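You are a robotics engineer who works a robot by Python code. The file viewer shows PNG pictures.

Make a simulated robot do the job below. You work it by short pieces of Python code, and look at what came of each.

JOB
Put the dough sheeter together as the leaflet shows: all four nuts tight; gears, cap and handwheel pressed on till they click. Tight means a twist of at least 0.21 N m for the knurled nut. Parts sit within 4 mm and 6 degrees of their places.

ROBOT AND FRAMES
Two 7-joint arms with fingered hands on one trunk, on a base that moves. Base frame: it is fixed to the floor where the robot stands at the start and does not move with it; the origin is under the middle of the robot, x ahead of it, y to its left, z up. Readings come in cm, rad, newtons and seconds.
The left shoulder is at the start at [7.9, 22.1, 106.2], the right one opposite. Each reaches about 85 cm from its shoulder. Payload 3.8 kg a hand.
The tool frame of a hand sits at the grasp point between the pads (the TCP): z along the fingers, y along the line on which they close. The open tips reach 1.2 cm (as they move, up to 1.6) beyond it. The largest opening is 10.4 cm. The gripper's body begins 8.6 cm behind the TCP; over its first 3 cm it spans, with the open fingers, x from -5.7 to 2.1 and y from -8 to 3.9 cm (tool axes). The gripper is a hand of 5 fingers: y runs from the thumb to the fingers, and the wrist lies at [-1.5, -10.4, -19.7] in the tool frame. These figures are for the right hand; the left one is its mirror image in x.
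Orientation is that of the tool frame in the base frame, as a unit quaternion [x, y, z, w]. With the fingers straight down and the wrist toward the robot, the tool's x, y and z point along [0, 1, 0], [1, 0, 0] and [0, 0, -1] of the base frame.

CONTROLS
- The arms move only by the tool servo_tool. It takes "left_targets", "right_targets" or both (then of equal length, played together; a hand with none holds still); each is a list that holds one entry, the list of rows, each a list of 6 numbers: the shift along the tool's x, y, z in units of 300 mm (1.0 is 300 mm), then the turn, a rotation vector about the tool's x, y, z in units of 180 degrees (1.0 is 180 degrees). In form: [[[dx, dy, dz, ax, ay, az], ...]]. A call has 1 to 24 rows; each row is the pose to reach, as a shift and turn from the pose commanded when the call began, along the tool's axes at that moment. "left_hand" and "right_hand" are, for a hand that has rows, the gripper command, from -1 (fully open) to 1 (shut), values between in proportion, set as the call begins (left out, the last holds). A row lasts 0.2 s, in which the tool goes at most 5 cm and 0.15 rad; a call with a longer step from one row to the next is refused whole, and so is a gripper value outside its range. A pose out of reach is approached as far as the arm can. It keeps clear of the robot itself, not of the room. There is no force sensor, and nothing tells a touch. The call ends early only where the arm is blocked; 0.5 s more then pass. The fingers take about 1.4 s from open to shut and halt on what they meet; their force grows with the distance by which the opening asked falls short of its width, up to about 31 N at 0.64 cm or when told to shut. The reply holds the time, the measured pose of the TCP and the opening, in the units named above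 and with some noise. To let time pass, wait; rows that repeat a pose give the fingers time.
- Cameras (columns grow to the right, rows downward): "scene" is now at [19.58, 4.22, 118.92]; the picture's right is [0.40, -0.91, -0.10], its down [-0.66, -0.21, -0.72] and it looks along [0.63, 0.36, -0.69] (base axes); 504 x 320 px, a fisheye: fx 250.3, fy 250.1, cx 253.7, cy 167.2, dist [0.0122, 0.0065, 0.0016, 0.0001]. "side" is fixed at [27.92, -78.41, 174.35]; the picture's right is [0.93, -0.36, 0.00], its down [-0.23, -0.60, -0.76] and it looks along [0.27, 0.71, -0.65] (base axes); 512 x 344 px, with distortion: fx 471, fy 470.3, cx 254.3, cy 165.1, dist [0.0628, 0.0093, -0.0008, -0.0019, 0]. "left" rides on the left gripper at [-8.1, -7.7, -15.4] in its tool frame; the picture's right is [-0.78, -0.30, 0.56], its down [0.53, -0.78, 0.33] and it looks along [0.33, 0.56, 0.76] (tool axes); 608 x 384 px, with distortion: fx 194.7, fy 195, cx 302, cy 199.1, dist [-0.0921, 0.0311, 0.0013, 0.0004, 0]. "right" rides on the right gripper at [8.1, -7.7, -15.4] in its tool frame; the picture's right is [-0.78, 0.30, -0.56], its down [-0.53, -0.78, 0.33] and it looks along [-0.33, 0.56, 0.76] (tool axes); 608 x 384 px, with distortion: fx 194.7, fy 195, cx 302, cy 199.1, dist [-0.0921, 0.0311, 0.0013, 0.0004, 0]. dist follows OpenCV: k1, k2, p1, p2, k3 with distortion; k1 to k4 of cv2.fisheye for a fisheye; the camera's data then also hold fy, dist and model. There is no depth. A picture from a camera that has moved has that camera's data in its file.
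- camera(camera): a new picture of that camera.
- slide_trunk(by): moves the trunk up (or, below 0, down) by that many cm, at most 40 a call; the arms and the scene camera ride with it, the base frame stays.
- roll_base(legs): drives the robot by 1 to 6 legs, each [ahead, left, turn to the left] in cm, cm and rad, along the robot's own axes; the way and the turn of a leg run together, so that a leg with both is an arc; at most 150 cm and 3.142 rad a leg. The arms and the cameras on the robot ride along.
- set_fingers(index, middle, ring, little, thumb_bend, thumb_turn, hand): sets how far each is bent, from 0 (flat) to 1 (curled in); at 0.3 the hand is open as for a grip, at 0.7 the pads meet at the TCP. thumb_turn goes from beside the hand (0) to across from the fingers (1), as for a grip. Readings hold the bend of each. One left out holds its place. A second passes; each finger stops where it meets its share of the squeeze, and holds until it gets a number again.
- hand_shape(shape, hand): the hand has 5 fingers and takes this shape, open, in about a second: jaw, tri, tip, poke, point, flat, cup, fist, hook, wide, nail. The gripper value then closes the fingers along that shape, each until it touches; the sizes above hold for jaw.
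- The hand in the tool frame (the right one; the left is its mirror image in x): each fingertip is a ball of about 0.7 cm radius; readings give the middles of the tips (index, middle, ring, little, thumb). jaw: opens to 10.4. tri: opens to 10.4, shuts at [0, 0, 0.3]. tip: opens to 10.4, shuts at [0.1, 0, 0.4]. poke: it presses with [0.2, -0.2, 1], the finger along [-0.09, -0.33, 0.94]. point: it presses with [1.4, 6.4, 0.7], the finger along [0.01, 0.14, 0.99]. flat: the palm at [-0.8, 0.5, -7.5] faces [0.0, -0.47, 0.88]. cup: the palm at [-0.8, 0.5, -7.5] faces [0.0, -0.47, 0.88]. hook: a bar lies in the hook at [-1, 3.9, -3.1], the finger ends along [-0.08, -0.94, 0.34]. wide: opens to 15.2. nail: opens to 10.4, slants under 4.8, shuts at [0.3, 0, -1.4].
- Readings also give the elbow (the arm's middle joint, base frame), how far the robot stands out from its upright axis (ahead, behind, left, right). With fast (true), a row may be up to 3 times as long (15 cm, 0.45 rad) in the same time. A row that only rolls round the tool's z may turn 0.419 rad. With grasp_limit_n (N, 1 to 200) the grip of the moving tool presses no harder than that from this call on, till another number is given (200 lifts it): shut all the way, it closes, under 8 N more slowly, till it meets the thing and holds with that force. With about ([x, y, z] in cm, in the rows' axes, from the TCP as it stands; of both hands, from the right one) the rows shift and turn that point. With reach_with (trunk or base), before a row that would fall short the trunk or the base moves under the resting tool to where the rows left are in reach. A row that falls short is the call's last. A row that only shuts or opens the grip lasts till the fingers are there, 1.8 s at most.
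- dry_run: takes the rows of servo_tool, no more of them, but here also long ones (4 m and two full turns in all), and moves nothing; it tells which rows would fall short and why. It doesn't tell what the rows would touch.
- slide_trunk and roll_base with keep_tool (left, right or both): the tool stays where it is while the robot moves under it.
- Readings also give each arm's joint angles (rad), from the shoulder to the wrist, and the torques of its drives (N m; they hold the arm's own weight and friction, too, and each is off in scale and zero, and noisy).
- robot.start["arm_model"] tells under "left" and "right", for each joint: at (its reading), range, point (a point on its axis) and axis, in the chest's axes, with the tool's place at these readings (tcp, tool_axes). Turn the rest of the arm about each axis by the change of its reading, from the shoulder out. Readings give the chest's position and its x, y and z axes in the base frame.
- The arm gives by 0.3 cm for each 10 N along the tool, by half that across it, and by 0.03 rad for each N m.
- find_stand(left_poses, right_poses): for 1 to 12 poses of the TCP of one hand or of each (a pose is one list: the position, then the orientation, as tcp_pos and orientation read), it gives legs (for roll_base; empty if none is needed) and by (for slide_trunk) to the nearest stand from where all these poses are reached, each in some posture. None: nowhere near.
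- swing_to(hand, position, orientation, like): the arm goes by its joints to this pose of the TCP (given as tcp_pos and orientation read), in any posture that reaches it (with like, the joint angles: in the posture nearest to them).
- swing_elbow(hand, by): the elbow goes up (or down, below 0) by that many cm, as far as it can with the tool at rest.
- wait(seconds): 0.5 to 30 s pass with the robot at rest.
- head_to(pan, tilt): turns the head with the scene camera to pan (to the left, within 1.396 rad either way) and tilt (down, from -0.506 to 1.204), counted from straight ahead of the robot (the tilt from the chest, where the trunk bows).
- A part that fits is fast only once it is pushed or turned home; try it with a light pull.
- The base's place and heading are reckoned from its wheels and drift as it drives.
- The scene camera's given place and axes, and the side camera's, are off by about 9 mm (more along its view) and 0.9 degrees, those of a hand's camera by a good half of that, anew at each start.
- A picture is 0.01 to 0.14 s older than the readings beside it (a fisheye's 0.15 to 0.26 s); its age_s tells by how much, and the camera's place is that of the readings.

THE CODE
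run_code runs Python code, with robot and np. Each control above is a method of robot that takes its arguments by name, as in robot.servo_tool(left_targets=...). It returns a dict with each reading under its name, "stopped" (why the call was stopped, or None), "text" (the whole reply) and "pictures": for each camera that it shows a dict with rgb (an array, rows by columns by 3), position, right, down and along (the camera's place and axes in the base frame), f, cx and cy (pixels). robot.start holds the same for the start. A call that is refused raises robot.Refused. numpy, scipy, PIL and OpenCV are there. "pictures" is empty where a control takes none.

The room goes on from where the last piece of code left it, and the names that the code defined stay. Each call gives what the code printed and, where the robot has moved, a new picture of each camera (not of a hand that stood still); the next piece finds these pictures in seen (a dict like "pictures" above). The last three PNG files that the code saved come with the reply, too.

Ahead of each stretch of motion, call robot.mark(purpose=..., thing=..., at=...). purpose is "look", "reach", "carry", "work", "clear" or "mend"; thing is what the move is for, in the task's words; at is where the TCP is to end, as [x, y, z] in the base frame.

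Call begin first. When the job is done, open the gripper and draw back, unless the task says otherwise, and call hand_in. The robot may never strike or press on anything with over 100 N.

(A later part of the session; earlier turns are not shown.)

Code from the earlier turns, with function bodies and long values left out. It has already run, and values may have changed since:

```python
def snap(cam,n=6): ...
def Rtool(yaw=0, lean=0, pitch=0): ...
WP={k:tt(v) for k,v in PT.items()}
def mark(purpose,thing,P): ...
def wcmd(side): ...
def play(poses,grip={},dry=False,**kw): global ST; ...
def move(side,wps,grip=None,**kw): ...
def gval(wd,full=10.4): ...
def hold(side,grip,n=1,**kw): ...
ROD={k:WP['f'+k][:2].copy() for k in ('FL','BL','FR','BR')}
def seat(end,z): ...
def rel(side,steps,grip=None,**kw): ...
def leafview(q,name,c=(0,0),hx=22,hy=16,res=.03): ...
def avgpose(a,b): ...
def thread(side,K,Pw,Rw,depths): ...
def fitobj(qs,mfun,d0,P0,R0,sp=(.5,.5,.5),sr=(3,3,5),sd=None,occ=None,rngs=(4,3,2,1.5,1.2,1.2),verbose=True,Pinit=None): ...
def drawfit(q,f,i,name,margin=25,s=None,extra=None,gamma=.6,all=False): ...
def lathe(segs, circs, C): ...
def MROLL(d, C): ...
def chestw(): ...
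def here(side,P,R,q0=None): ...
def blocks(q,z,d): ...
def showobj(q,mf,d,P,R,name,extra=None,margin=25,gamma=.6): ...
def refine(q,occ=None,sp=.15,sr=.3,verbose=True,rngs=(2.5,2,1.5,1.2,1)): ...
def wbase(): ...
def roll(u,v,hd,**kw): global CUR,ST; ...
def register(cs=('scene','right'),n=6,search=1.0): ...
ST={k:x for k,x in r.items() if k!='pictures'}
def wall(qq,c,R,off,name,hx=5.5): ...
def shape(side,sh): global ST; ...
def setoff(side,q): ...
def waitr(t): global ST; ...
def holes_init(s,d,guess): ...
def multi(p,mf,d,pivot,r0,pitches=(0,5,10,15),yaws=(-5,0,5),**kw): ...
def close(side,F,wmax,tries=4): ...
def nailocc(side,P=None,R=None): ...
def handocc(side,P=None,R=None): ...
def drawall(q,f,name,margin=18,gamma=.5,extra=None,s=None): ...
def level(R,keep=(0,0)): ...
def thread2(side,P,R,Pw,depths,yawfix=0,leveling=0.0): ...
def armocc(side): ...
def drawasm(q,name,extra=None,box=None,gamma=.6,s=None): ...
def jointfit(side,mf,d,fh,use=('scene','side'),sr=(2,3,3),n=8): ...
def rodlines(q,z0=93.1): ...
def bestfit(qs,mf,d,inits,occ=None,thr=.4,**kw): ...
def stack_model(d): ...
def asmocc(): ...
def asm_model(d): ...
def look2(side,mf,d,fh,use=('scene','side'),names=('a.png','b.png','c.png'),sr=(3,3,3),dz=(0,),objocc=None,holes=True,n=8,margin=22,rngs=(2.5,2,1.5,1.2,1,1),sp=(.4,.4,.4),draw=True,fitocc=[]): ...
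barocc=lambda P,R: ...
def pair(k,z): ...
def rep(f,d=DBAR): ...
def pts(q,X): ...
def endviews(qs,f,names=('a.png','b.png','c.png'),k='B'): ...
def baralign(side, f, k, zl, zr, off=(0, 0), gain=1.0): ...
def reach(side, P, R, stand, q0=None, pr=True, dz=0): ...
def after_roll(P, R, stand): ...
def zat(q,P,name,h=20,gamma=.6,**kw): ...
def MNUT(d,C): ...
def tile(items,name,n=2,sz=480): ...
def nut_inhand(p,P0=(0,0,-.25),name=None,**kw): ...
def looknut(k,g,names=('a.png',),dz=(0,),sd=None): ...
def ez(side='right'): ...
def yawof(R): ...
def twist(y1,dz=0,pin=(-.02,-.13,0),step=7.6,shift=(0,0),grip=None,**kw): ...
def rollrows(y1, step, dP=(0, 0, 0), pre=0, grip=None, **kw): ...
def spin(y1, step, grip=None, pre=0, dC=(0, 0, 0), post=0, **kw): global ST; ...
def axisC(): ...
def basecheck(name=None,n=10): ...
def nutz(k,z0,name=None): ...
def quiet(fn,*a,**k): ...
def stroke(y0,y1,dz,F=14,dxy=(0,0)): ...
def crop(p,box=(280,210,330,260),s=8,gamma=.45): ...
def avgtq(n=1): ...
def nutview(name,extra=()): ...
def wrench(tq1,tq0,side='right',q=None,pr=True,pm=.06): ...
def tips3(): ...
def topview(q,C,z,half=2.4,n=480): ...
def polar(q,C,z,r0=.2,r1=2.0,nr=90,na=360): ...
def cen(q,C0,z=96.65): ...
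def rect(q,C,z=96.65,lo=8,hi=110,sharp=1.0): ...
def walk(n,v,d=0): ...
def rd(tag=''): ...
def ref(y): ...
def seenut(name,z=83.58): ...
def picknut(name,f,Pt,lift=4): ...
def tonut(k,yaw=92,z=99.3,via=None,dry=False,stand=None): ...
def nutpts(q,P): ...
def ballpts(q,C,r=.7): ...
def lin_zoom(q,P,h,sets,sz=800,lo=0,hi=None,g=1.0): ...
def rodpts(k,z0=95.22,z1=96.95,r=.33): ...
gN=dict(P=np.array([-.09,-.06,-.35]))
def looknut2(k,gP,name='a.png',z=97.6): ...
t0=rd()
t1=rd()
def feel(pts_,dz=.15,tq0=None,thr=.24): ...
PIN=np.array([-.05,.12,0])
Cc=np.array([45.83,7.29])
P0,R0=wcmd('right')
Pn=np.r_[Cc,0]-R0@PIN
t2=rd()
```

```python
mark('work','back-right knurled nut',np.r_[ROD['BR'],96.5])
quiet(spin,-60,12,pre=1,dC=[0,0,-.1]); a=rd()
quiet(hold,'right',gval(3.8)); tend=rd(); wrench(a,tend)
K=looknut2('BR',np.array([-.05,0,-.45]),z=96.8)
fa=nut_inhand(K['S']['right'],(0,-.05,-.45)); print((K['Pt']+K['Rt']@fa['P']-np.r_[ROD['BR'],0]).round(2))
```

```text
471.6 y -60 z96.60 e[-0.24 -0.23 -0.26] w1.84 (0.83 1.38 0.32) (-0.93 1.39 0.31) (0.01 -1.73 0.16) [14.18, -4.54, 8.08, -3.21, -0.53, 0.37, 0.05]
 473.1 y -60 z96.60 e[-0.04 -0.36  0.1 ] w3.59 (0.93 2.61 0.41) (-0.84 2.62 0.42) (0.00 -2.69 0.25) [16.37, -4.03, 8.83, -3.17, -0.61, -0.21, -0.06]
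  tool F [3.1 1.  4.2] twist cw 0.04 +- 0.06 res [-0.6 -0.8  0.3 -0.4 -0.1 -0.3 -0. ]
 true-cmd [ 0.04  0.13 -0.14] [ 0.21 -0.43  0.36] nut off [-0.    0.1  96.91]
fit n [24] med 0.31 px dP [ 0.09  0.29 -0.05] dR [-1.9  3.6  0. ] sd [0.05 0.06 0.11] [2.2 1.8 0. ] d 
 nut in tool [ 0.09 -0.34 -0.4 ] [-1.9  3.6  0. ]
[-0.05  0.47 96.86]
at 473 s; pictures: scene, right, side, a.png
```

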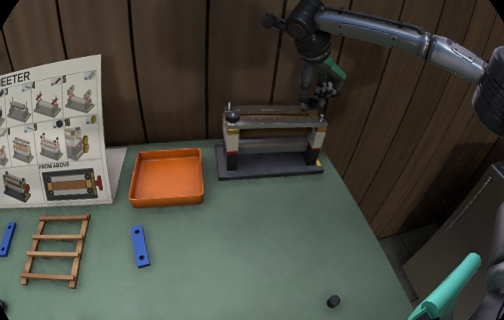

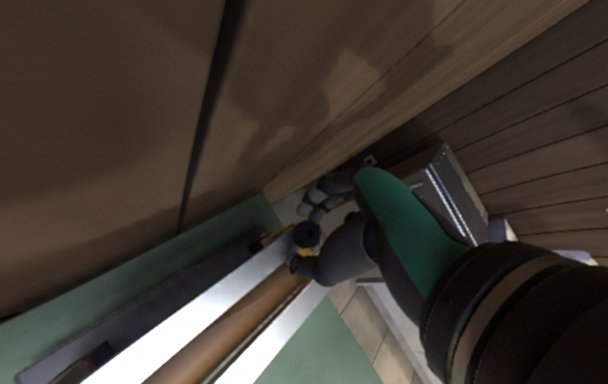

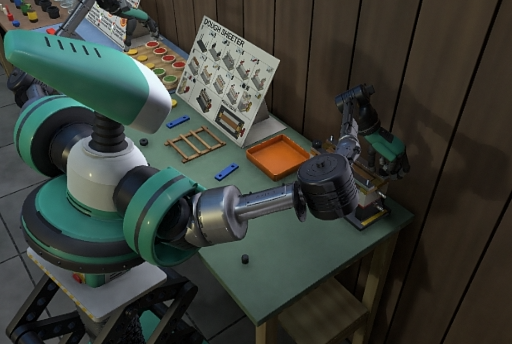

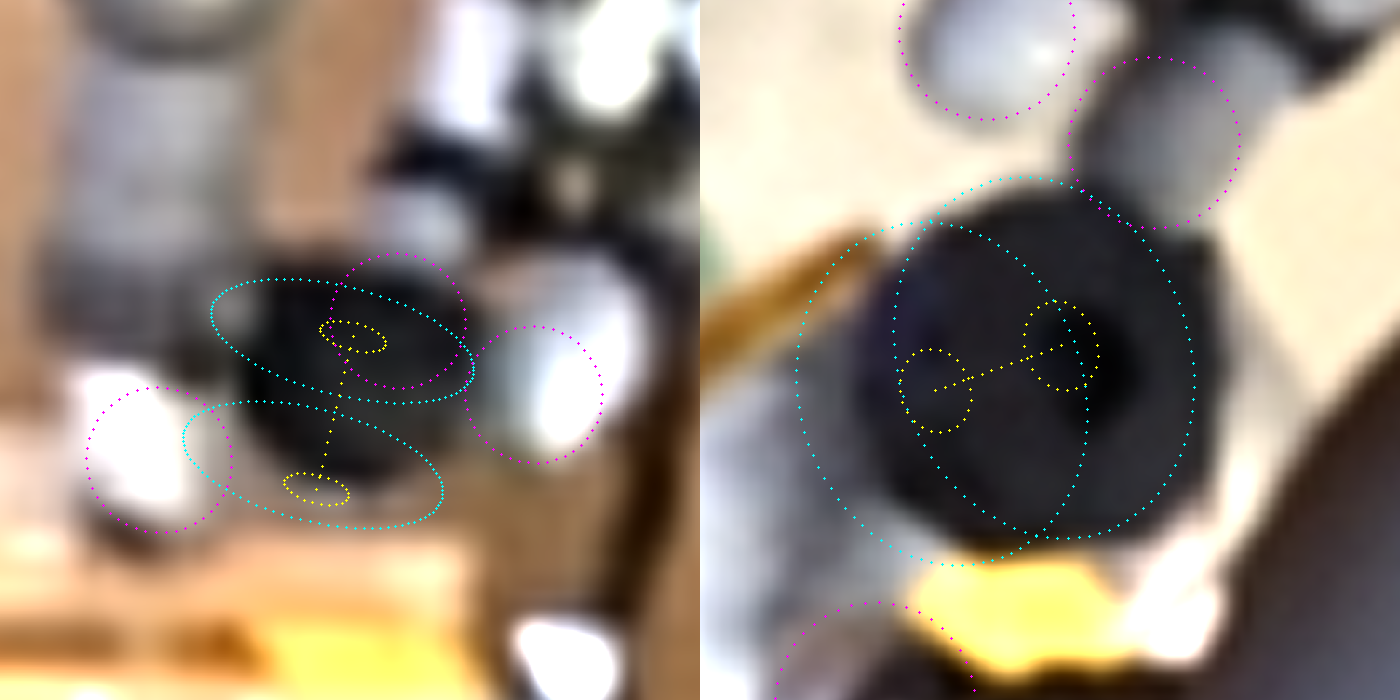

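```python
def stroke2(y0,y1,z,tend,dxy=(0,0),pre0=2,wcap=1.4,step=14):
    z0=wcmd('right')[0][2]
    quiet(spin,y0,19,grip=gval(3.8),pre=pre0,dC=[*dxy,z-z0]); p=snap('right',6); fb=quiet(nut_inhand,p,(0,-.1,-.25))
    quiet(spin,y1,step,grip=gval(wcap),pre=3,grasp_limit_n=14); a=rd(); x=wrench(a,tend); print('   start in tool',fb['P'].round(2))
    return x,ST['right_fingertips'][4][0]
turned=148
for z in (96.98,96.92):
    x,tx=stroke2(88,-60,z,tend,pre0=1 if turned==148 else 2); turned+=148
    if x[5]>.17 or tx<-.3: break
K=looknut2('BR',np.array([-.05,0,-.25]),z=96.8)
```

```text
479.5 y -60 z96.98 e[-0.13 -0.25 -0.01] w2.06 (0.86 1.61 0.43) (-0.92 1.71 0.26) (-0.08 -1.82 0.32) [17.96, -3.93, 9.78, -4.85, -2.11, 0.74, 0.28]
  tool F [ 5.9  5.1 -1.7] twist cw 0.07 +- 0.06 res [-0.2  0.1  0.2  0.7 -0.4 -0.1  0.1]
   start in tool [ 0.    0.19 -0.34]
 486.8 y -60 z96.92 e[-0.08 -0.24  0.03] w2.28 (0.81 1.62 0.24) (-0.82 1.64 0.32) (-0.08 -1.76 0.18) [17.08, -4.45, 9.71, -4.8, -1.7, 0.45, 0.23]
  tool F [ 4.5  3.8 -1.1] twist cw 0.10 +- 0.06 res [-0.8 -0.7  0.5 -0.3 -0.2 -0.3 -0. ]
   start in tool [ 0.09  0.13 -0.24]
 true-cmd [-0.29  0.2  -0.14] [ 0.26 -0.91  0.57] nut off [-0.34  0.18 97.03]
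at 487 s; pictures: scene, right, side, a.png
```

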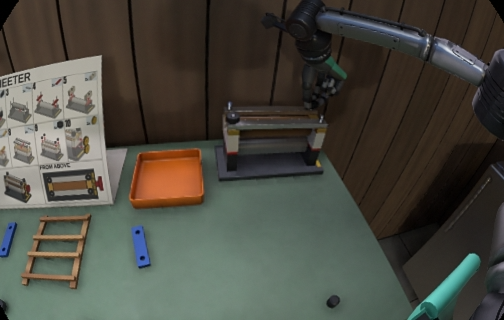

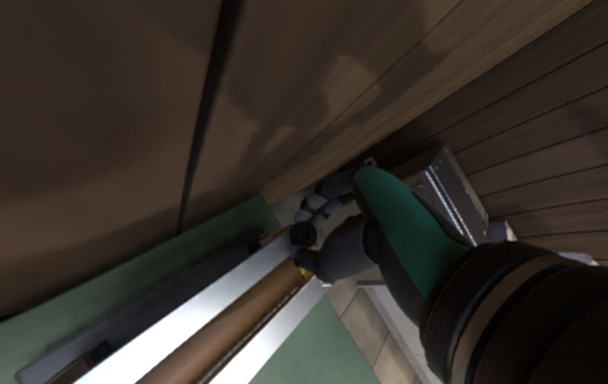

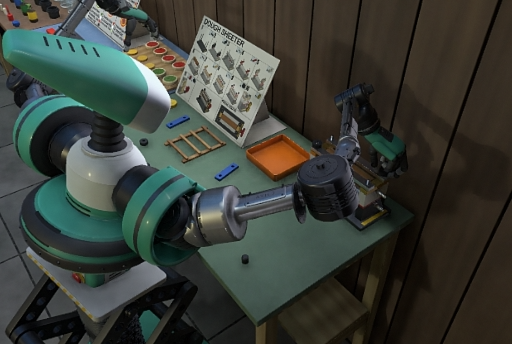

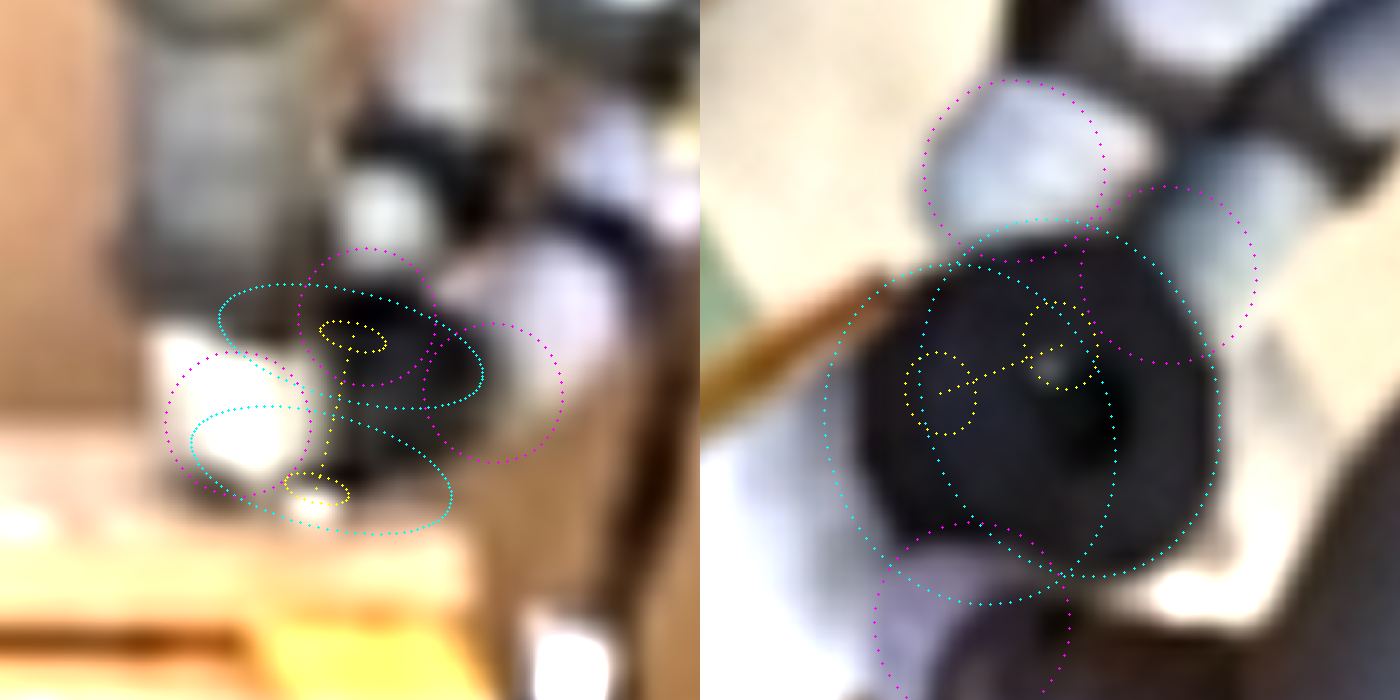

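```python
quiet(spin,88,19,grip=gval(3.8),pre=2,dC=[-.12,0,-.06]); rd()
K=looknut2('BR',np.array([0,.1,-.25]),z=96.8)
def nuttop(K,k):
    # height of the nut from the hand camera, with its axis held on the rod
    q_=K['qs'][0]; f=fitobj([q_],MNUT2,DN2,np.r_[ROD[k],K['Pn'][2]],np.eye(3),occ=handocc('right',K['Pt'],K['Rt']),sp=(.03,.03,.4),sr=(.01,.01,.01),rngs=(3,2,1.5,1.2,1),verbose=False)
    print(' nut top',f['P'].round(2),'in tool',(K['Rt'].T@(f['P']-K['Pt'])).round(2)); return f
DN2=[1.33,1.05,.44]; MNUT2=MNUT
f=nuttop(K,'BR')
```

```text
490.5 y  88 z96.86 e[ 0.26  0.11 -0.01] w3.83 (0.92 2.56 0.41) (-0.91 2.52 0.38) (0.06 -2.70 0.20) [17.11, -3.1, 7.78, -1.78, 0.84, 0.01, 0.02]
 true-cmd [0.04 0.22 0.12] [ 0.12 -0.93  0.52] nut off [-0.11  0.07 97.23]
 nut top [45.78  7.44 97.22] in tool [-0.08  0.06 -0.24]
at 491 s; pictures: scene, right, side, a.png
```

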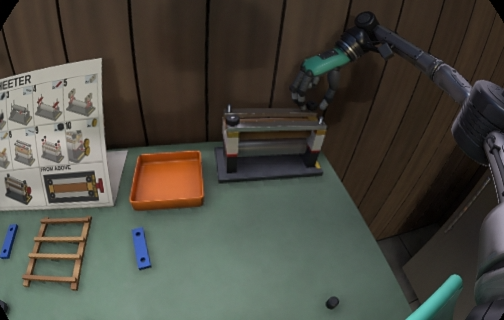

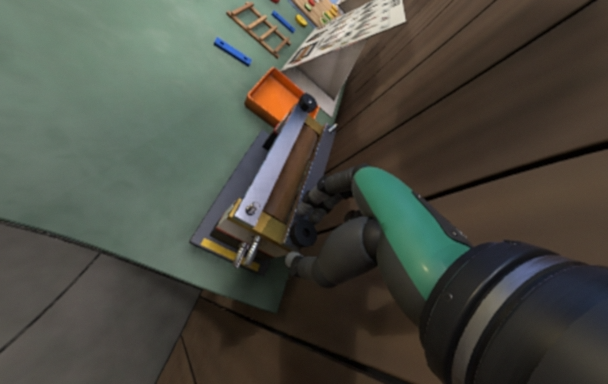

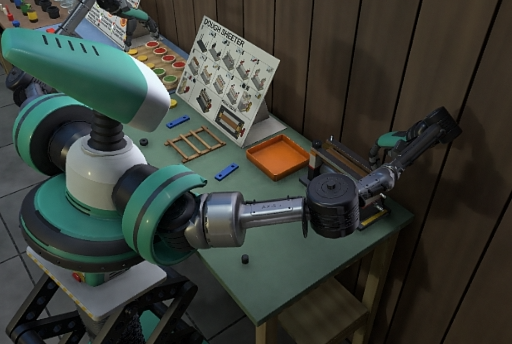

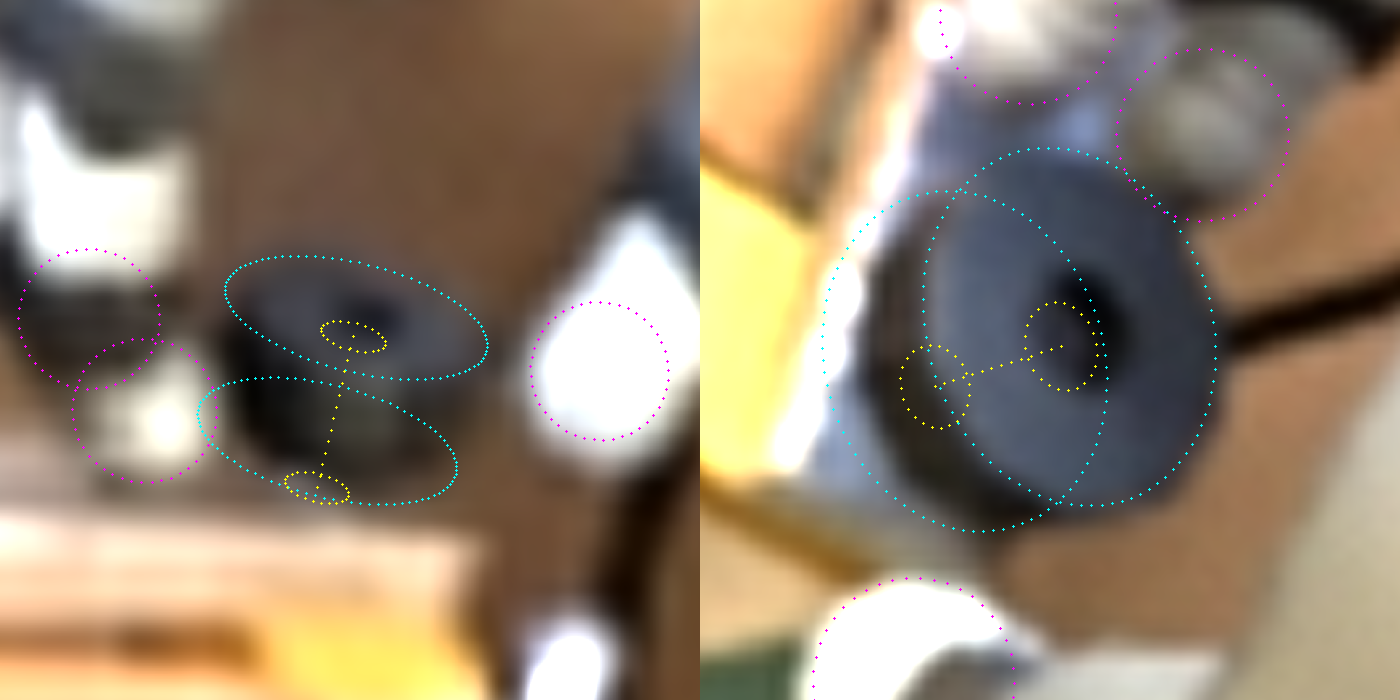

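```python
HS=[]
def cyc(k,y0,y1,tend,dz=-.055,dxy=(0,0),step=14,stop=.17):
    global turned,K
    quiet(spin,y1,step,grip=gval(1.4),pre=3,grasp_limit_n=14); a=rd(); x=wrench(a,tend); tx=ST['right_fingertips'][4][0]; turned+=y0-y1
    if x[5]>stop or tx<-.3: print('RESISTS at',turned); return True
    quiet(spin,y0,19,grip=gval(3.8),pre=2,dC=[*dxy,dz])
    K=quiet(looknut2,k,np.array([0,.05,-.25]),z=96.6); f=nuttop(K,k); HS.append((k,turned,f['P'][2])); print('   turned',turned); return False
for i in range(3):
    if cyc('BR',88,-60,tend): break
```

```text
494.4 y -60 z96.86 e[-0.03 -0.23  0.04] w2.08 (0.84 1.56 0.37) (-0.87 1.72 0.26) (-0.01 -1.82 0.38) [16.43, -3.15, 8.62, -4.05, -1.13, -0.75, -0.09]
  tool F [-1.8  2.4 -1. ] twist cw -0.00 +- 0.06 res [-0.6 -0.4  0.5 -0.1 -0.2 -0.2 -0. ]
 nut top [45.8   7.42 97.  ] in tool [-0.35  0.11  0.03]
   turned 592
 501.8 y -60 z96.80 e[-0.15 -0.27 -0.05] w2.08 (0.92 1.60 0.25) (-0.79 1.48 0.36) (-0.20 -1.78 0.19) [17.78, -3.88, 10.18, -4.52, -1.71, 0.38, 0.21]
  tool F [ 3.9  3.3 -2.3] twist cw 0.09 +- 0.06 res [-0.6  0.4  0.8  0.3 -0.2 -0.1  0. ]
 nut top [45.8   7.42 96.89] in tool [-0.3   0.13  0.02]
   turned 740
 509.3 y -60 z96.75 e[-0.03 -0.26 -0.01] w2.25 (0.93 1.72 0.33) (-0.95 1.62 0.31) (-0.15 -1.64 0.33) [16.62, -4.47, 8.99, -4.27, -1.43, 0.29, 0.12]
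  tool F [ 3.4  3.1 -0.1] twist cw 0.03 +- 0.06 res [-0.4 -0.9 -0.  -0.  -0.3 -0.3  0. ]
 nut top [45.8   7.42 96.87] in tool [-0.31  0.09 -0.06]
   turned 888
at 513 s; pictures: scene, side, a.png
```

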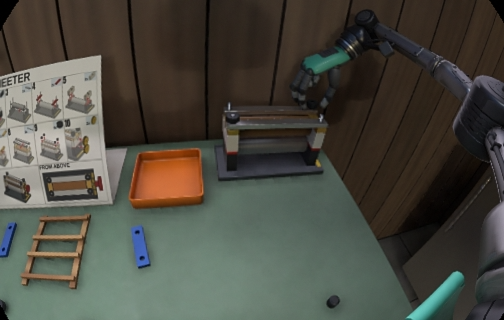

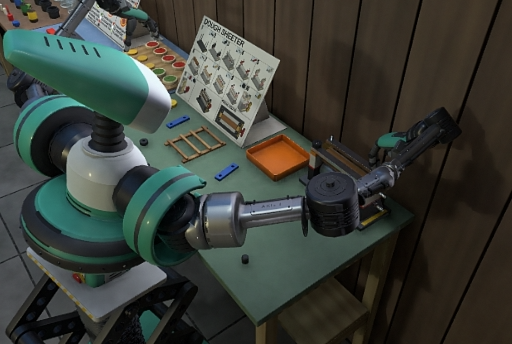

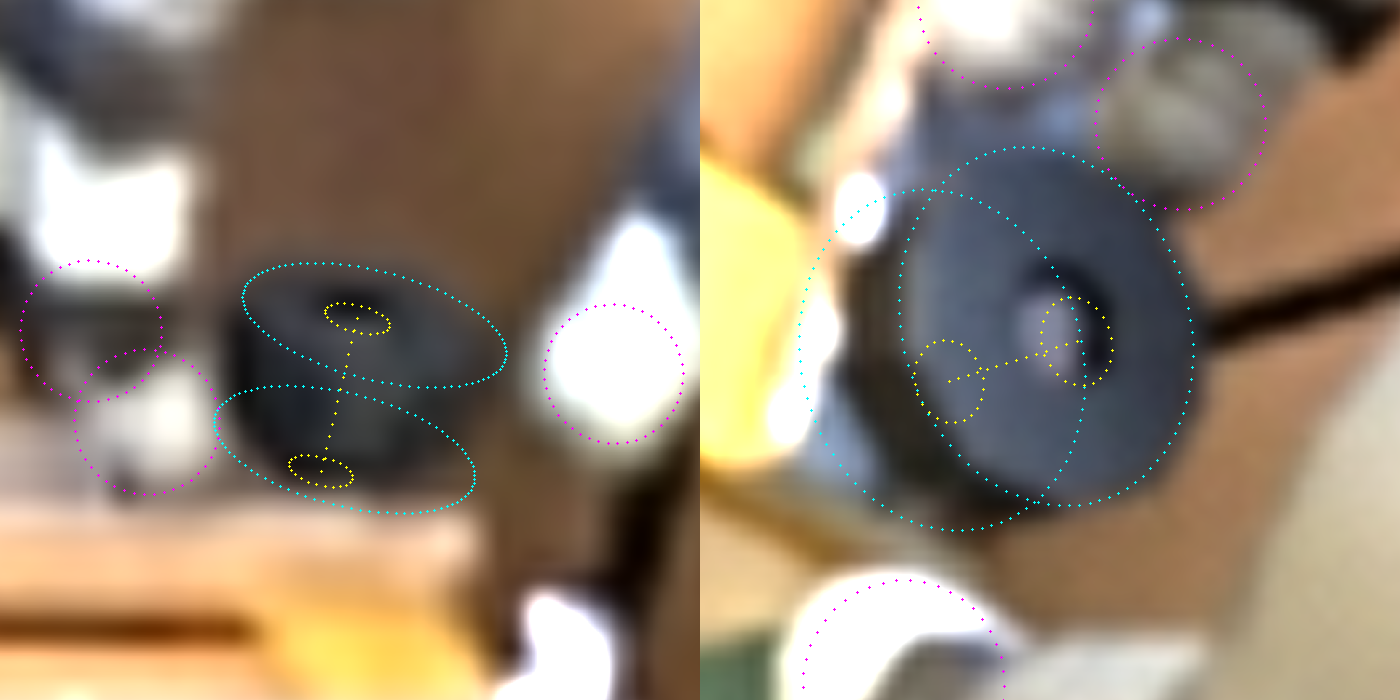

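```python
for i in range(4):
    z=wcmd('right')[0][2]
    if cyc('BR',88,-60,tend,dz=max(-.055,96.47-z)): break
```

```text
516.9 y -60 z96.69 e[-0.06 -0.19  0.03] w2.14 (0.81 1.57 0.28) (-0.86 1.69 0.40) (-0.18 -1.68 0.25) [16.3, -3.64, 8.61, -4.25, -1.37, -0.19, 0.05]
  tool F [ 1.2  3.4 -0. ] twist cw 0.04 +- 0.06 res [-0.6 -0.6  0.2  0.1 -0.3 -0.3  0. ]
 nut top [45.8   7.42 96.87] in tool [-0.29  0.04 -0.07]
   turned 1036
 524.4 y -60 z96.64 e[-0.07 -0.19  0.02] w2.08 (0.88 1.60 0.38) (-0.83 1.85 0.30) (-0.20 -1.72 0.22) [17.4, -3.37, 8.82, -4.04, -1.08, -0.66, -0.04]
  tool F [-1.5  1.7 -2.1] twist cw 0.04 +- 0.06 res [ 0.1 -0.1 -0.1 -0.1  0.  -0.  -0. ]
 nut top [45.81  7.42 96.83] in tool [-0.27  0.13 -0.12]
   turned 1184
 531.8 y -60 z96.58 e[ 0.13 -0.19 -0.07] w2.00 (0.84 1.61 0.29) (-0.95 1.70 0.39) (-0.13 -1.74 0.28) [17.78, -2.36, 8.81, -3.29, -1.05, -0.96, -0.06]
  tool F [-3.   1.2 -2.8] twist cw 0.07 +- 0.06 res [ 0.4  1.2 -0.1  1.5 -0.4  0.2  0.1]
 nut top [45.8   7.42 96.73] in tool [-0.3   0.06 -0.04]
   turned 1332
 539.6 y -60 z96.53 e[ 0.01 -0.16 -0.03] w2.04 (0.91 1.58 0.46) (-0.93 1.56 0.40) (-0.03 -1.83 0.32) [17.25, -3.9, 9.07, -3.5, -1.26, -0.27, 0.04]
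  tool F [ 0.5  1.7 -1.6] twist cw 0.05 +- 0.06 res [-0.2 -0.3 -0.2  1.2 -0.7 -0.2  0.1]
 nut top [45.79  7.43 96.56] in tool [-0.2   0.03  0.12]
   turned 1480
at 543 s; pictures: scene, side, a.png
```

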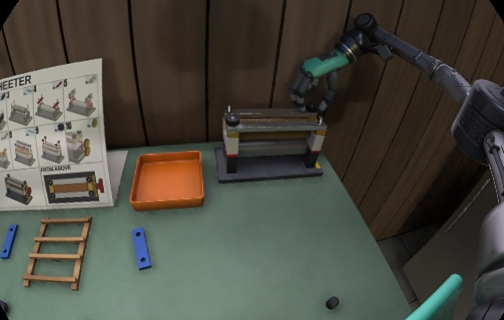

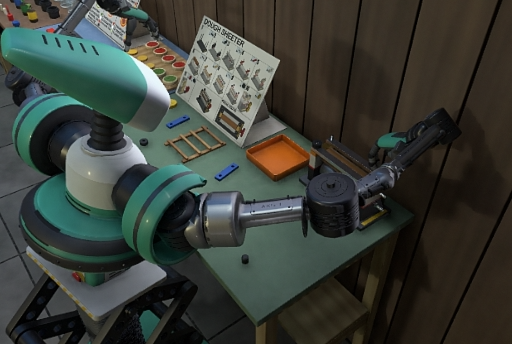

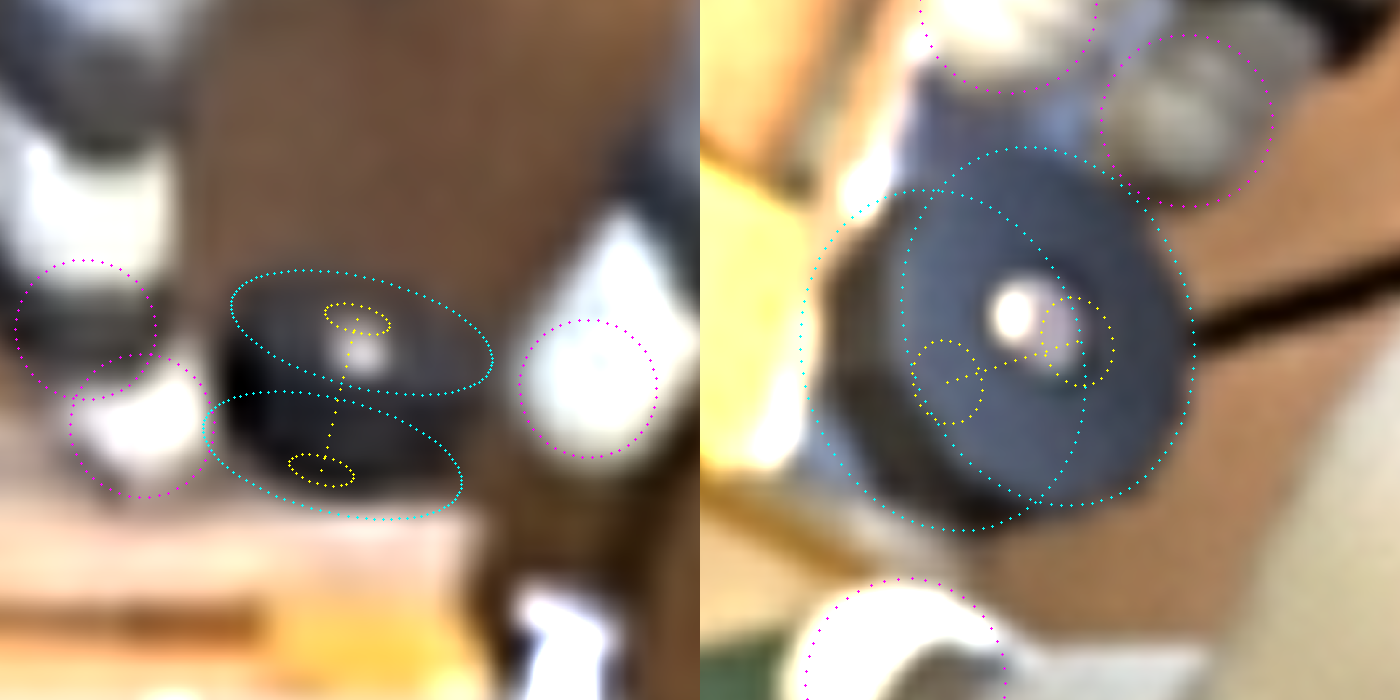

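```python
tstart=np.array(ST['right_joint torques'])
def gravtq(q):
    return None
def cycseg(k,y0,y1,tend,n=3,dz=0):
    global turned,K
    ys=np.linspace(y0,y1,n+1)
    for i,y in enumerate(ys[1:]):
        if i==0: quiet(spin,y,14,grip=gval(1.4),pre=3,grasp_limit_n=14)
        else: quiet(spin,y,14)
        a=rd(); turned+=ys[i]-y; tx=ST['right_fingertips'][4][0]
        if i==n-1: x=wrench(a,tend)
        if tx<-.33 or (i==n-1 and x[5]>.17): print('RESISTS at',turned); return True
    quiet(spin,y0,19,grip=gval(3.8),pre=2,dC=[0,0,dz])
    K=quiet(looknut2,k,np.array([0,.05,-.25]),z=96.6); f=nuttop(K,k); HS.append((k,turned,f['P'][2])); print('   turned',turned); return False
for i in range(2):
    if cycseg('BR',88,-60,tend,dz=-.02): break
```

```text
545.8 y  39 z96.47 e[ 0.25 -0.13 -0.06] w2.18 (0.97 1.81 0.33) (-0.93 1.70 0.32) (-0.15 -1.65 0.15) [15.55, -5.82, 10.49, -2.26, 0.14, 0.96, 0.02]
 547.2 y -11 z96.47 e[ 0.08 -0.14 -0.11] w2.16 (0.84 1.73 0.28) (-0.93 1.70 0.32) (-0.40 -1.73 0.21) [14.22, -6.61, 10.46, -2.62, -0.62, 0.79, 0.18]
RESISTS at 1578.6666666666665
at 547 s; pictures: scene, right, side
```

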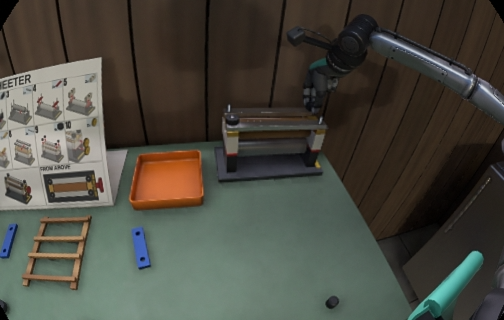

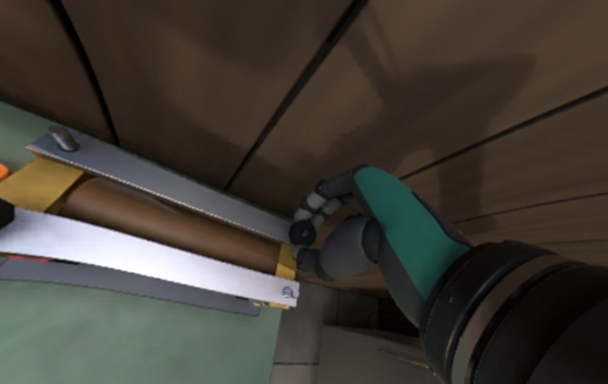

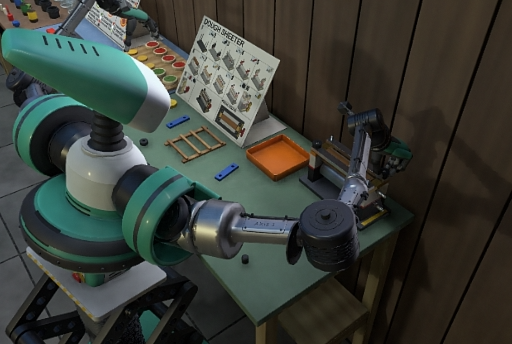

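```python
a=np.array(ST['right_joint torques']); quiet(hold,'right',gval(3.2)); tA=rd(); wrench(a,tA)
fa=nut_inhand(snap('right',10),(0,0,-.2),'a.png')
```

```text
548.7 y -11 z96.47 e[ 0.25 -0.18  0.09] w3.37 (0.91 2.19 0.36) (-0.97 2.28 0.25) (-0.09 -2.40 0.26) [14.0, -5.41, 10.08, -2.35, -0.43, 0.41, -0.06]
  tool F [1.7 2.3 0.1] twist cw 0.20 +- 0.06 res [-0.1 -1.3 -0.1  0.1 -0.4 -0.4  0. ]
fit n [39] med 0.29 px dP [-0.07 -0.13  0.03] dR [0.  3.3 0. ] sd [0.06 0.06 0.1 ] [1.8 1.8 0. ] d 
 nut in tool [-0.07  0.13 -0.23] [0.  3.3 0. ]
at 549 s; pictures: scene, right, side, a.png
```

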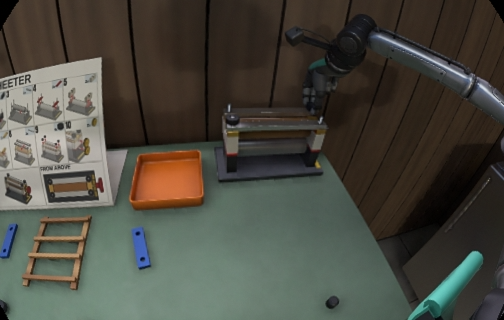

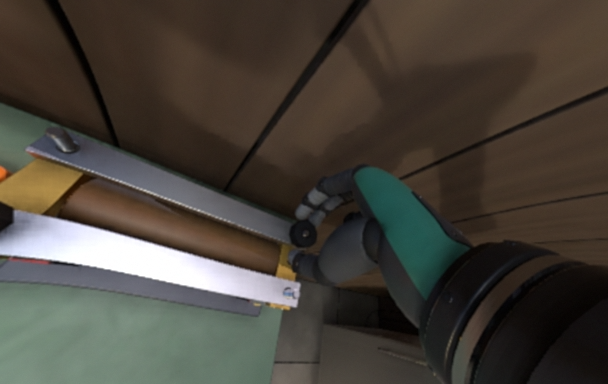

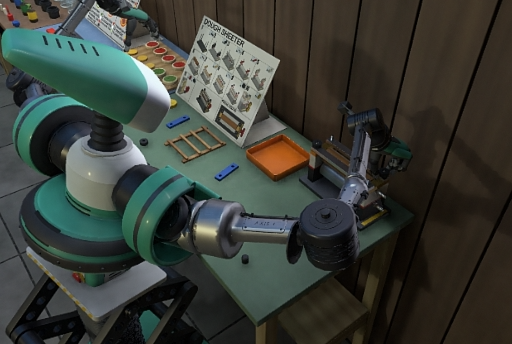

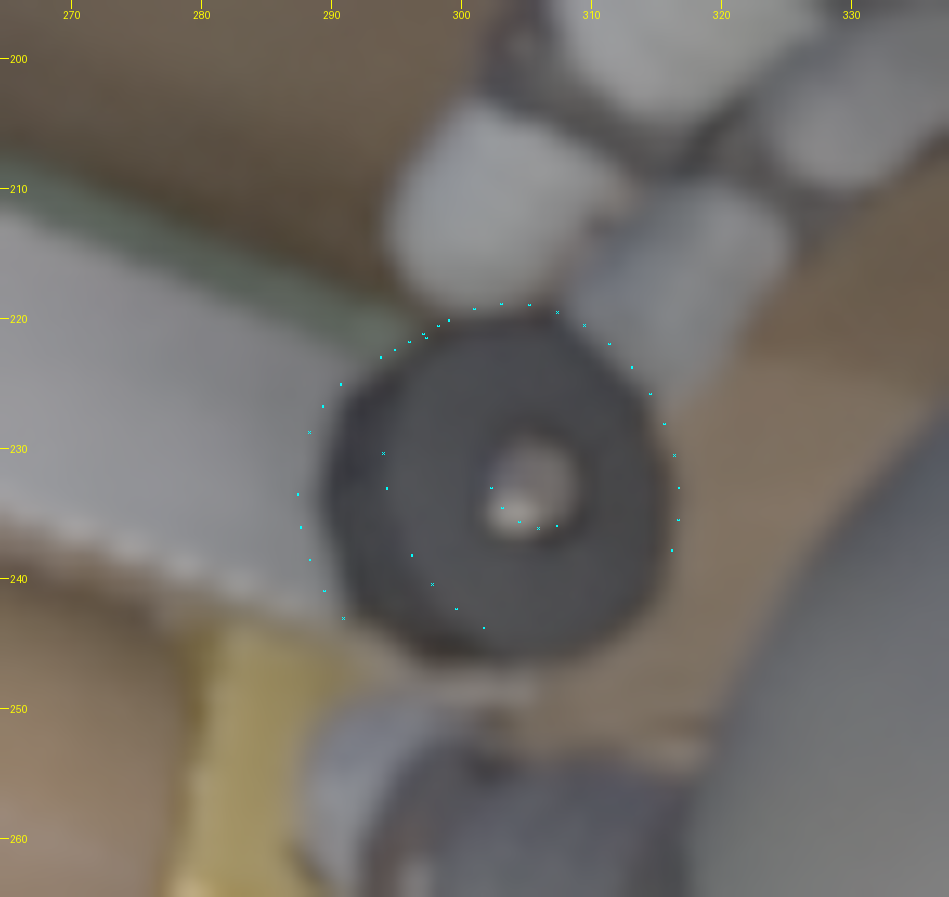

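```python
def tighten(reff,sh=(.15,0),dz=0,steps=(18,26,34,42),goal=.36):
    global PIN
    P0,R0=wcmd('right'); y0=yawof(R0); PIN0=PIN.copy(); PIN=np.array([-.2,0,0])
    quiet(play,{'right':[(P0+R0@np.r_[sh,0]+[0,0,dz],R0)]*2},{'right':gval(1.25)},grasp_limit_n=30); a=rd(); wrench(a,reff(y0))
    for s in steps:
        quiet(spin,y0-s,9); a=rd(); x=wrench(a,reff(y0-s))
        if x[5]>goal or ST['right_fingertips'][4][0]<-.6: break
    PIN=PIN0; return a
a=tighten(lambda y: tA+(tend-tA)*(y+11)/(-49),dz=-.05)
```

```text
549.6 y -11 z96.43 e[ 0.13 -0.13  0.08] w1.83 (0.81 1.37 0.37) (-0.93 1.64 0.42) (0.00 -1.81 0.29) [14.11, -5.9, 10.2, -2.22, -0.67, 0.51, 0.01]
  tool F [ 0.4  1.  -0.1] twist cw 0.06 +- 0.06 res [-0.1 -0.6 -0.1  0.8 -0.8 -0.3  0.1]
 550.9 y -29 z96.43 e[ 0.28 -0.24 -0.08] w1.55 (0.93 1.34 0.43) (-0.65 1.87 0.52) (-0.39 -1.84 0.28) [15.13, -4.34, 9.33, -4.21, -1.15, -0.67, -0.02]
  tool F [-3.7  1.3 -1.5] twist cw 0.19 +- 0.06 res [-0.5 -1.4  0.1 -0.3 -0.2 -0.4 -0. ]
 551.8 y -37 z96.43 e[ 0.25 -0.28 -0.1 ] w1.60 (0.93 1.34 0.43) (-0.83 1.84 0.48) (-0.14 -1.73 0.33) [15.51, -3.77, 8.99, -3.57, -1.09, -0.95, 0.07]
  tool F [-3.8  0.7 -1.6] twist cw 0.31 +- 0.06 res [-0.5 -0.9  0.   1.  -0.9 -0.4  0.1]
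 552.7 y -45 z96.43 e[ 0.06 -0.19 -0.01] w1.63 (0.93 1.34 0.43) (-1.03 1.69 0.36) (0.12 -1.67 0.35) [15.88, -3.89, 9.08, -3.8, -1.04, -0.9, 0.04]
  tool F [-3.1  1.  -1.8] twist cw 0.23 +- 0.06 res [-0.7 -1.   0.3  0.3 -0.6 -0.4  0. ]
 553.5 y -53 z96.43 e[ 0.1  -0.22 -0.02] w1.59 (0.93 1.34 0.43) (-0.88 1.82 0.42) (-0.18 -1.76 0.28) [14.86, -3.47, 7.78, -3.61, -0.56, -1.13, 0.06]
  tool F [-3.4  0.6  0.9] twist cw 0.31 +- 0.06 res [-0.6 -1.1  0.2 -0.2 -0.3 -0.4  0. ]
at 553 s; pictures: scene, right, side
```

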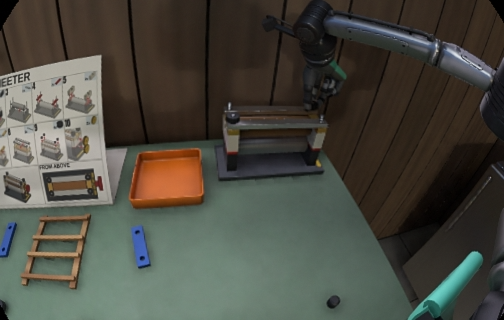

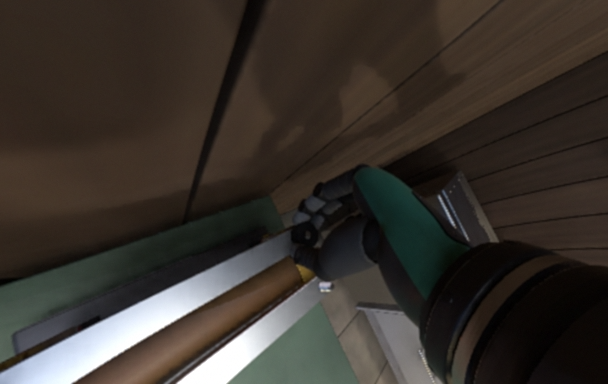

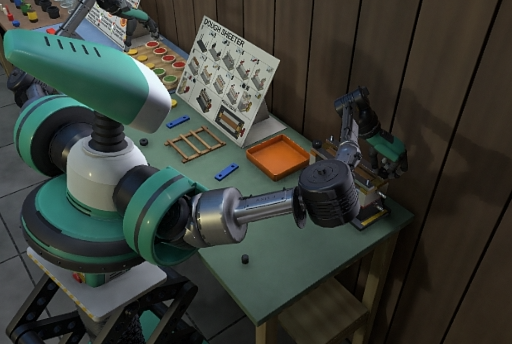

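```python
PIN0=PIN.copy(); PIN=np.array([-.2,0,0])
quiet(spin,-61,9); b=rd(); wrench(b,tend)
quiet(hold,'right',gval(3.4)); c=rd(); wrench(b,c); wrench(a,c)
```

```text
554.2 y -61 z96.43 e[ 0.12 -0.14  0.04] w1.55 (0.96 1.31 0.42) (-0.88 1.82 0.42) (-0.24 -1.80 0.26) [16.19, -3.44, 8.4, -3.77, -0.63, -1.1, 0.12]
  tool F [-2.9  0.4 -0.9] twist cw 0.34 +- 0.06 res [-0.5 -0.7  0.2 -0.3 -0.1 -0.2 -0. ]
 555.7 y -61 z96.43 e[ 0.09 -0.28 -0.08] w3.53 (0.91 2.49 0.43) (-0.87 2.42 0.44) (-0.04 -2.49 0.26) [16.61, -4.34, 8.74, -3.02, -0.61, -0.18, -0.06]
  tool F [-3.   0.7 -0.7] twist cw 0.34 +- 0.06 res [-0.8 -0.4  0.7 -0.5 -0.  -0.2 -0. ]
  tool F [-3.1  1.1  1.3] twist cw 0.29 +- 0.06 res [-1.3 -1.   0.9 -0.5 -0.3 -0.4 -0. ]
at 556 s; pictures: scene, right, side
```

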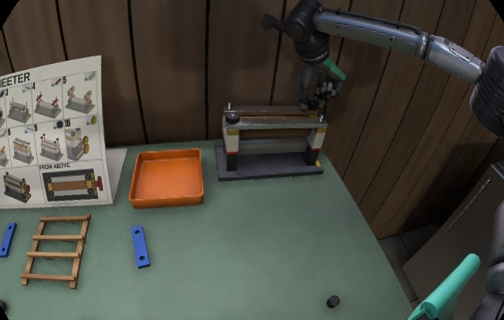

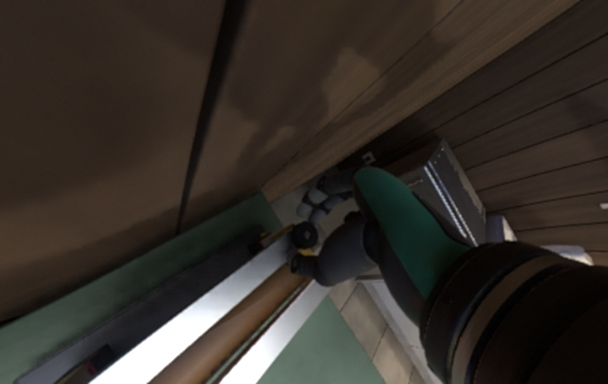

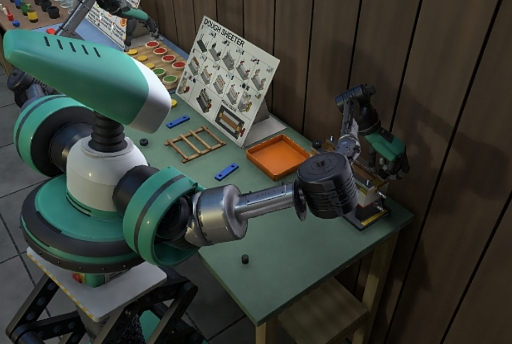

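```python
quiet(spin,-11,17); tA2=rd(); tA=(tA+tA2)/2; tend=(tend+c)/2
def tighten(reff,sh=(.15,0),dz=0,steps=(18,26,34,42),goal=.36,w=1.25):
    global PIN
    P0,R0=wcmd('right'); y0=yawof(R0); PIN0=PIN.copy(); PIN=np.array([-.2,0,0])
    quiet(play,{'right':[(P0+R0@np.r_[sh,0]+[0,0,dz],R0)]*2},{'right':gval(w)},grasp_limit_n=30); a=rd(); wrench(a,reff(y0))
    for s in steps:
        quiet(spin,y0-s,9); a=rd(); x=wrench(a,reff(y0-s))
        if x[5]>goal or ST['right_fingertips'][4][0]<-.6: break
    PIN=PIN0; return a
a=tighten(lambda y: tA+(tend-tA)*(y+11)/(-49),sh=(0.05,0),steps=(24,34,44),goal=.39,w=1.1)
```

```text
560.1 y -11 z96.43 e[ 0.15 -0.13 -0.  ] w3.53 (0.88 2.38 0.44) (-0.87 2.42 0.44) (-0.04 -2.49 0.26) [14.72, -5.22, 10.08, -2.09, -0.38, 0.39, 0.0]
 561.4 y -11 z96.43 e[ 0.07 -0.28 -0.02] w1.96 (0.98 1.46 0.32) (-0.81 1.80 0.34) (0.03 -1.62 0.27) [15.18, -6.2, 10.78, -2.52, -0.79, 1.11, 0.11]
  tool F [ 1.9  3.5 -0.5] twist cw 0.04 +- 0.06 res [ 0.2 -0.3 -0.3  0.4 -0.4 -0.1  0. ]
 562.7 y -35 z96.43 e[ 0.35 -0.34  0.01] w1.84 (0.87 1.49 0.35) (-1.07 1.81 0.40) (-0.57 -1.61 0.21) [15.85, -4.38, 9.35, -4.96, -1.52, -0.42, 0.1]
  tool F [-2.1  4.1 -1.4] twist cw 0.21 +- 0.06 res [-0.7 -1.6  0.3 -0.7 -0.  -0.4 -0. ]
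 563.6 y -45 z96.43 e[ 0.06 -0.34  0.08] w1.79 (0.87 1.49 0.35) (-1.00 1.74 0.29) (-0.57 -1.61 0.21) [16.03, -4.4, 9.47, -4.88, -1.42, -0.17, 0.36]
  tool F [ 0.8  4.1 -0.9] twist cw 0.42 +- 0.06 res [-1.  -1.2  0.6 -0.6 -0.1 -0.4 -0. ]
at 564 s; pictures: scene, right, side
```

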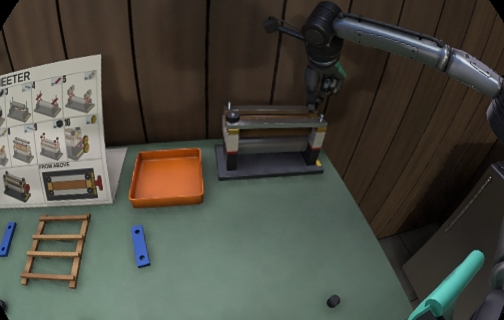

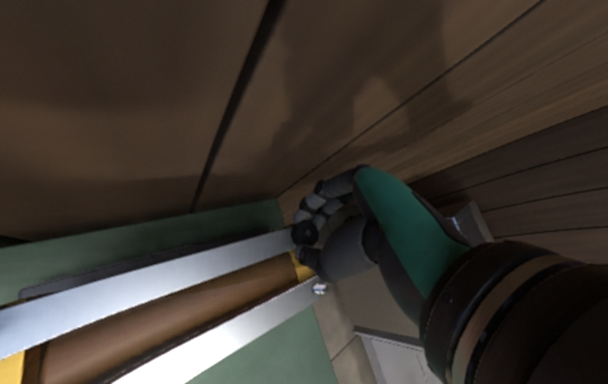

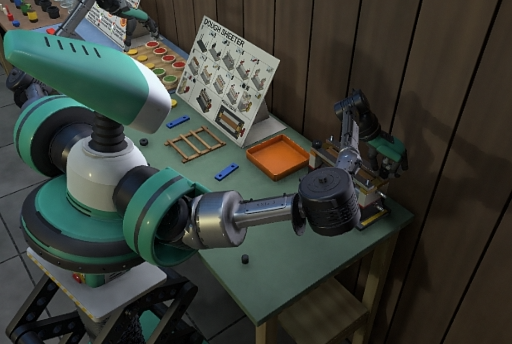

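```python
def fetch(name,stand,yaw=35,dry=False,open_first=True):
    PN=WP[name].copy(); Rp=Rtool(yaw); Ph=np.r_[PN[:2],87.2]
    reach('right',Ph-[0,0,4],Rp,stand); Pa,Ra=after_roll(Ph,Rp,stand); print(Pa.round(1))
    P0,R0=wcmd('right'); y0=yawof(R0); y1=yawof(Ra)
    mid=np.r_[(P0[:2]*.45+Pa[:2]*.55)-[5,0],98.5]
    wp=[(P0+[0,0,3.4],R0,.6),(mid,Rtool(.45*y0+.55*y1)),(Pa,Ra)]
    if dry: move('right',wp,dry=True); return
    mark('clear','knurled nut',P0+[0,0,3.4]); quiet(hold,'right',gval(4.0))
    mark('reach','next knurled nut',np.r_[PN[:2],83.3])
    move('right',wp); roll(*stand); return seenut(name)
stN2=(-41,48,12.3)
f,Pt=fetch('N2',stN2)
```

```text
(-41, 48, 12.3) [ 3.7 61.3 83.2] err 0.0 0.0 d 36 [ 1.7   0.55 -1.62  2.1   0.84 -1.29  1.26] elbow [ -0.  21. 105.]
[23.9 46.4 87.2]
right t 569.0 P [23.95 46.42 87.07] err [ 0.01  0.04 -0.13] [-0.3 -0.1 -0.1] w 3.85 q [ 2.23  0.46 -1.99  2.1   1.12 -1.02  1.45]
roll [-16.64  18.5    0.01] None -> [-40.6  47.8] 12.5
stand shift [ 0.079 -0.193 -0.004] {'scene': 5, 'right': 4}
 pnp scene 5 med 0.04 max 0.1 [-0.03  0.01  0.03] [ 0.9 -0.   1.6]
 pnp right 4 med 0.08 max 0.2 [ 0.03 -0.01 -0.05] [-0.5 -0.3 -1.1]
 off [0.11 0.11 0.06] [-0.09 -0.16  0.01]
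fit n [70] med 0.27 px dP [ 0.03 -0.01 -0.  ] dR [-0. -0.  0.] sd [0.02 0.01 0.02] [0. 0. 0.] d 
nut [ 3.74 61.33 83.58] tool [ 3.77 61.02 87.04]
at 572 s; pictures: scene, right, left, side, a.png
```

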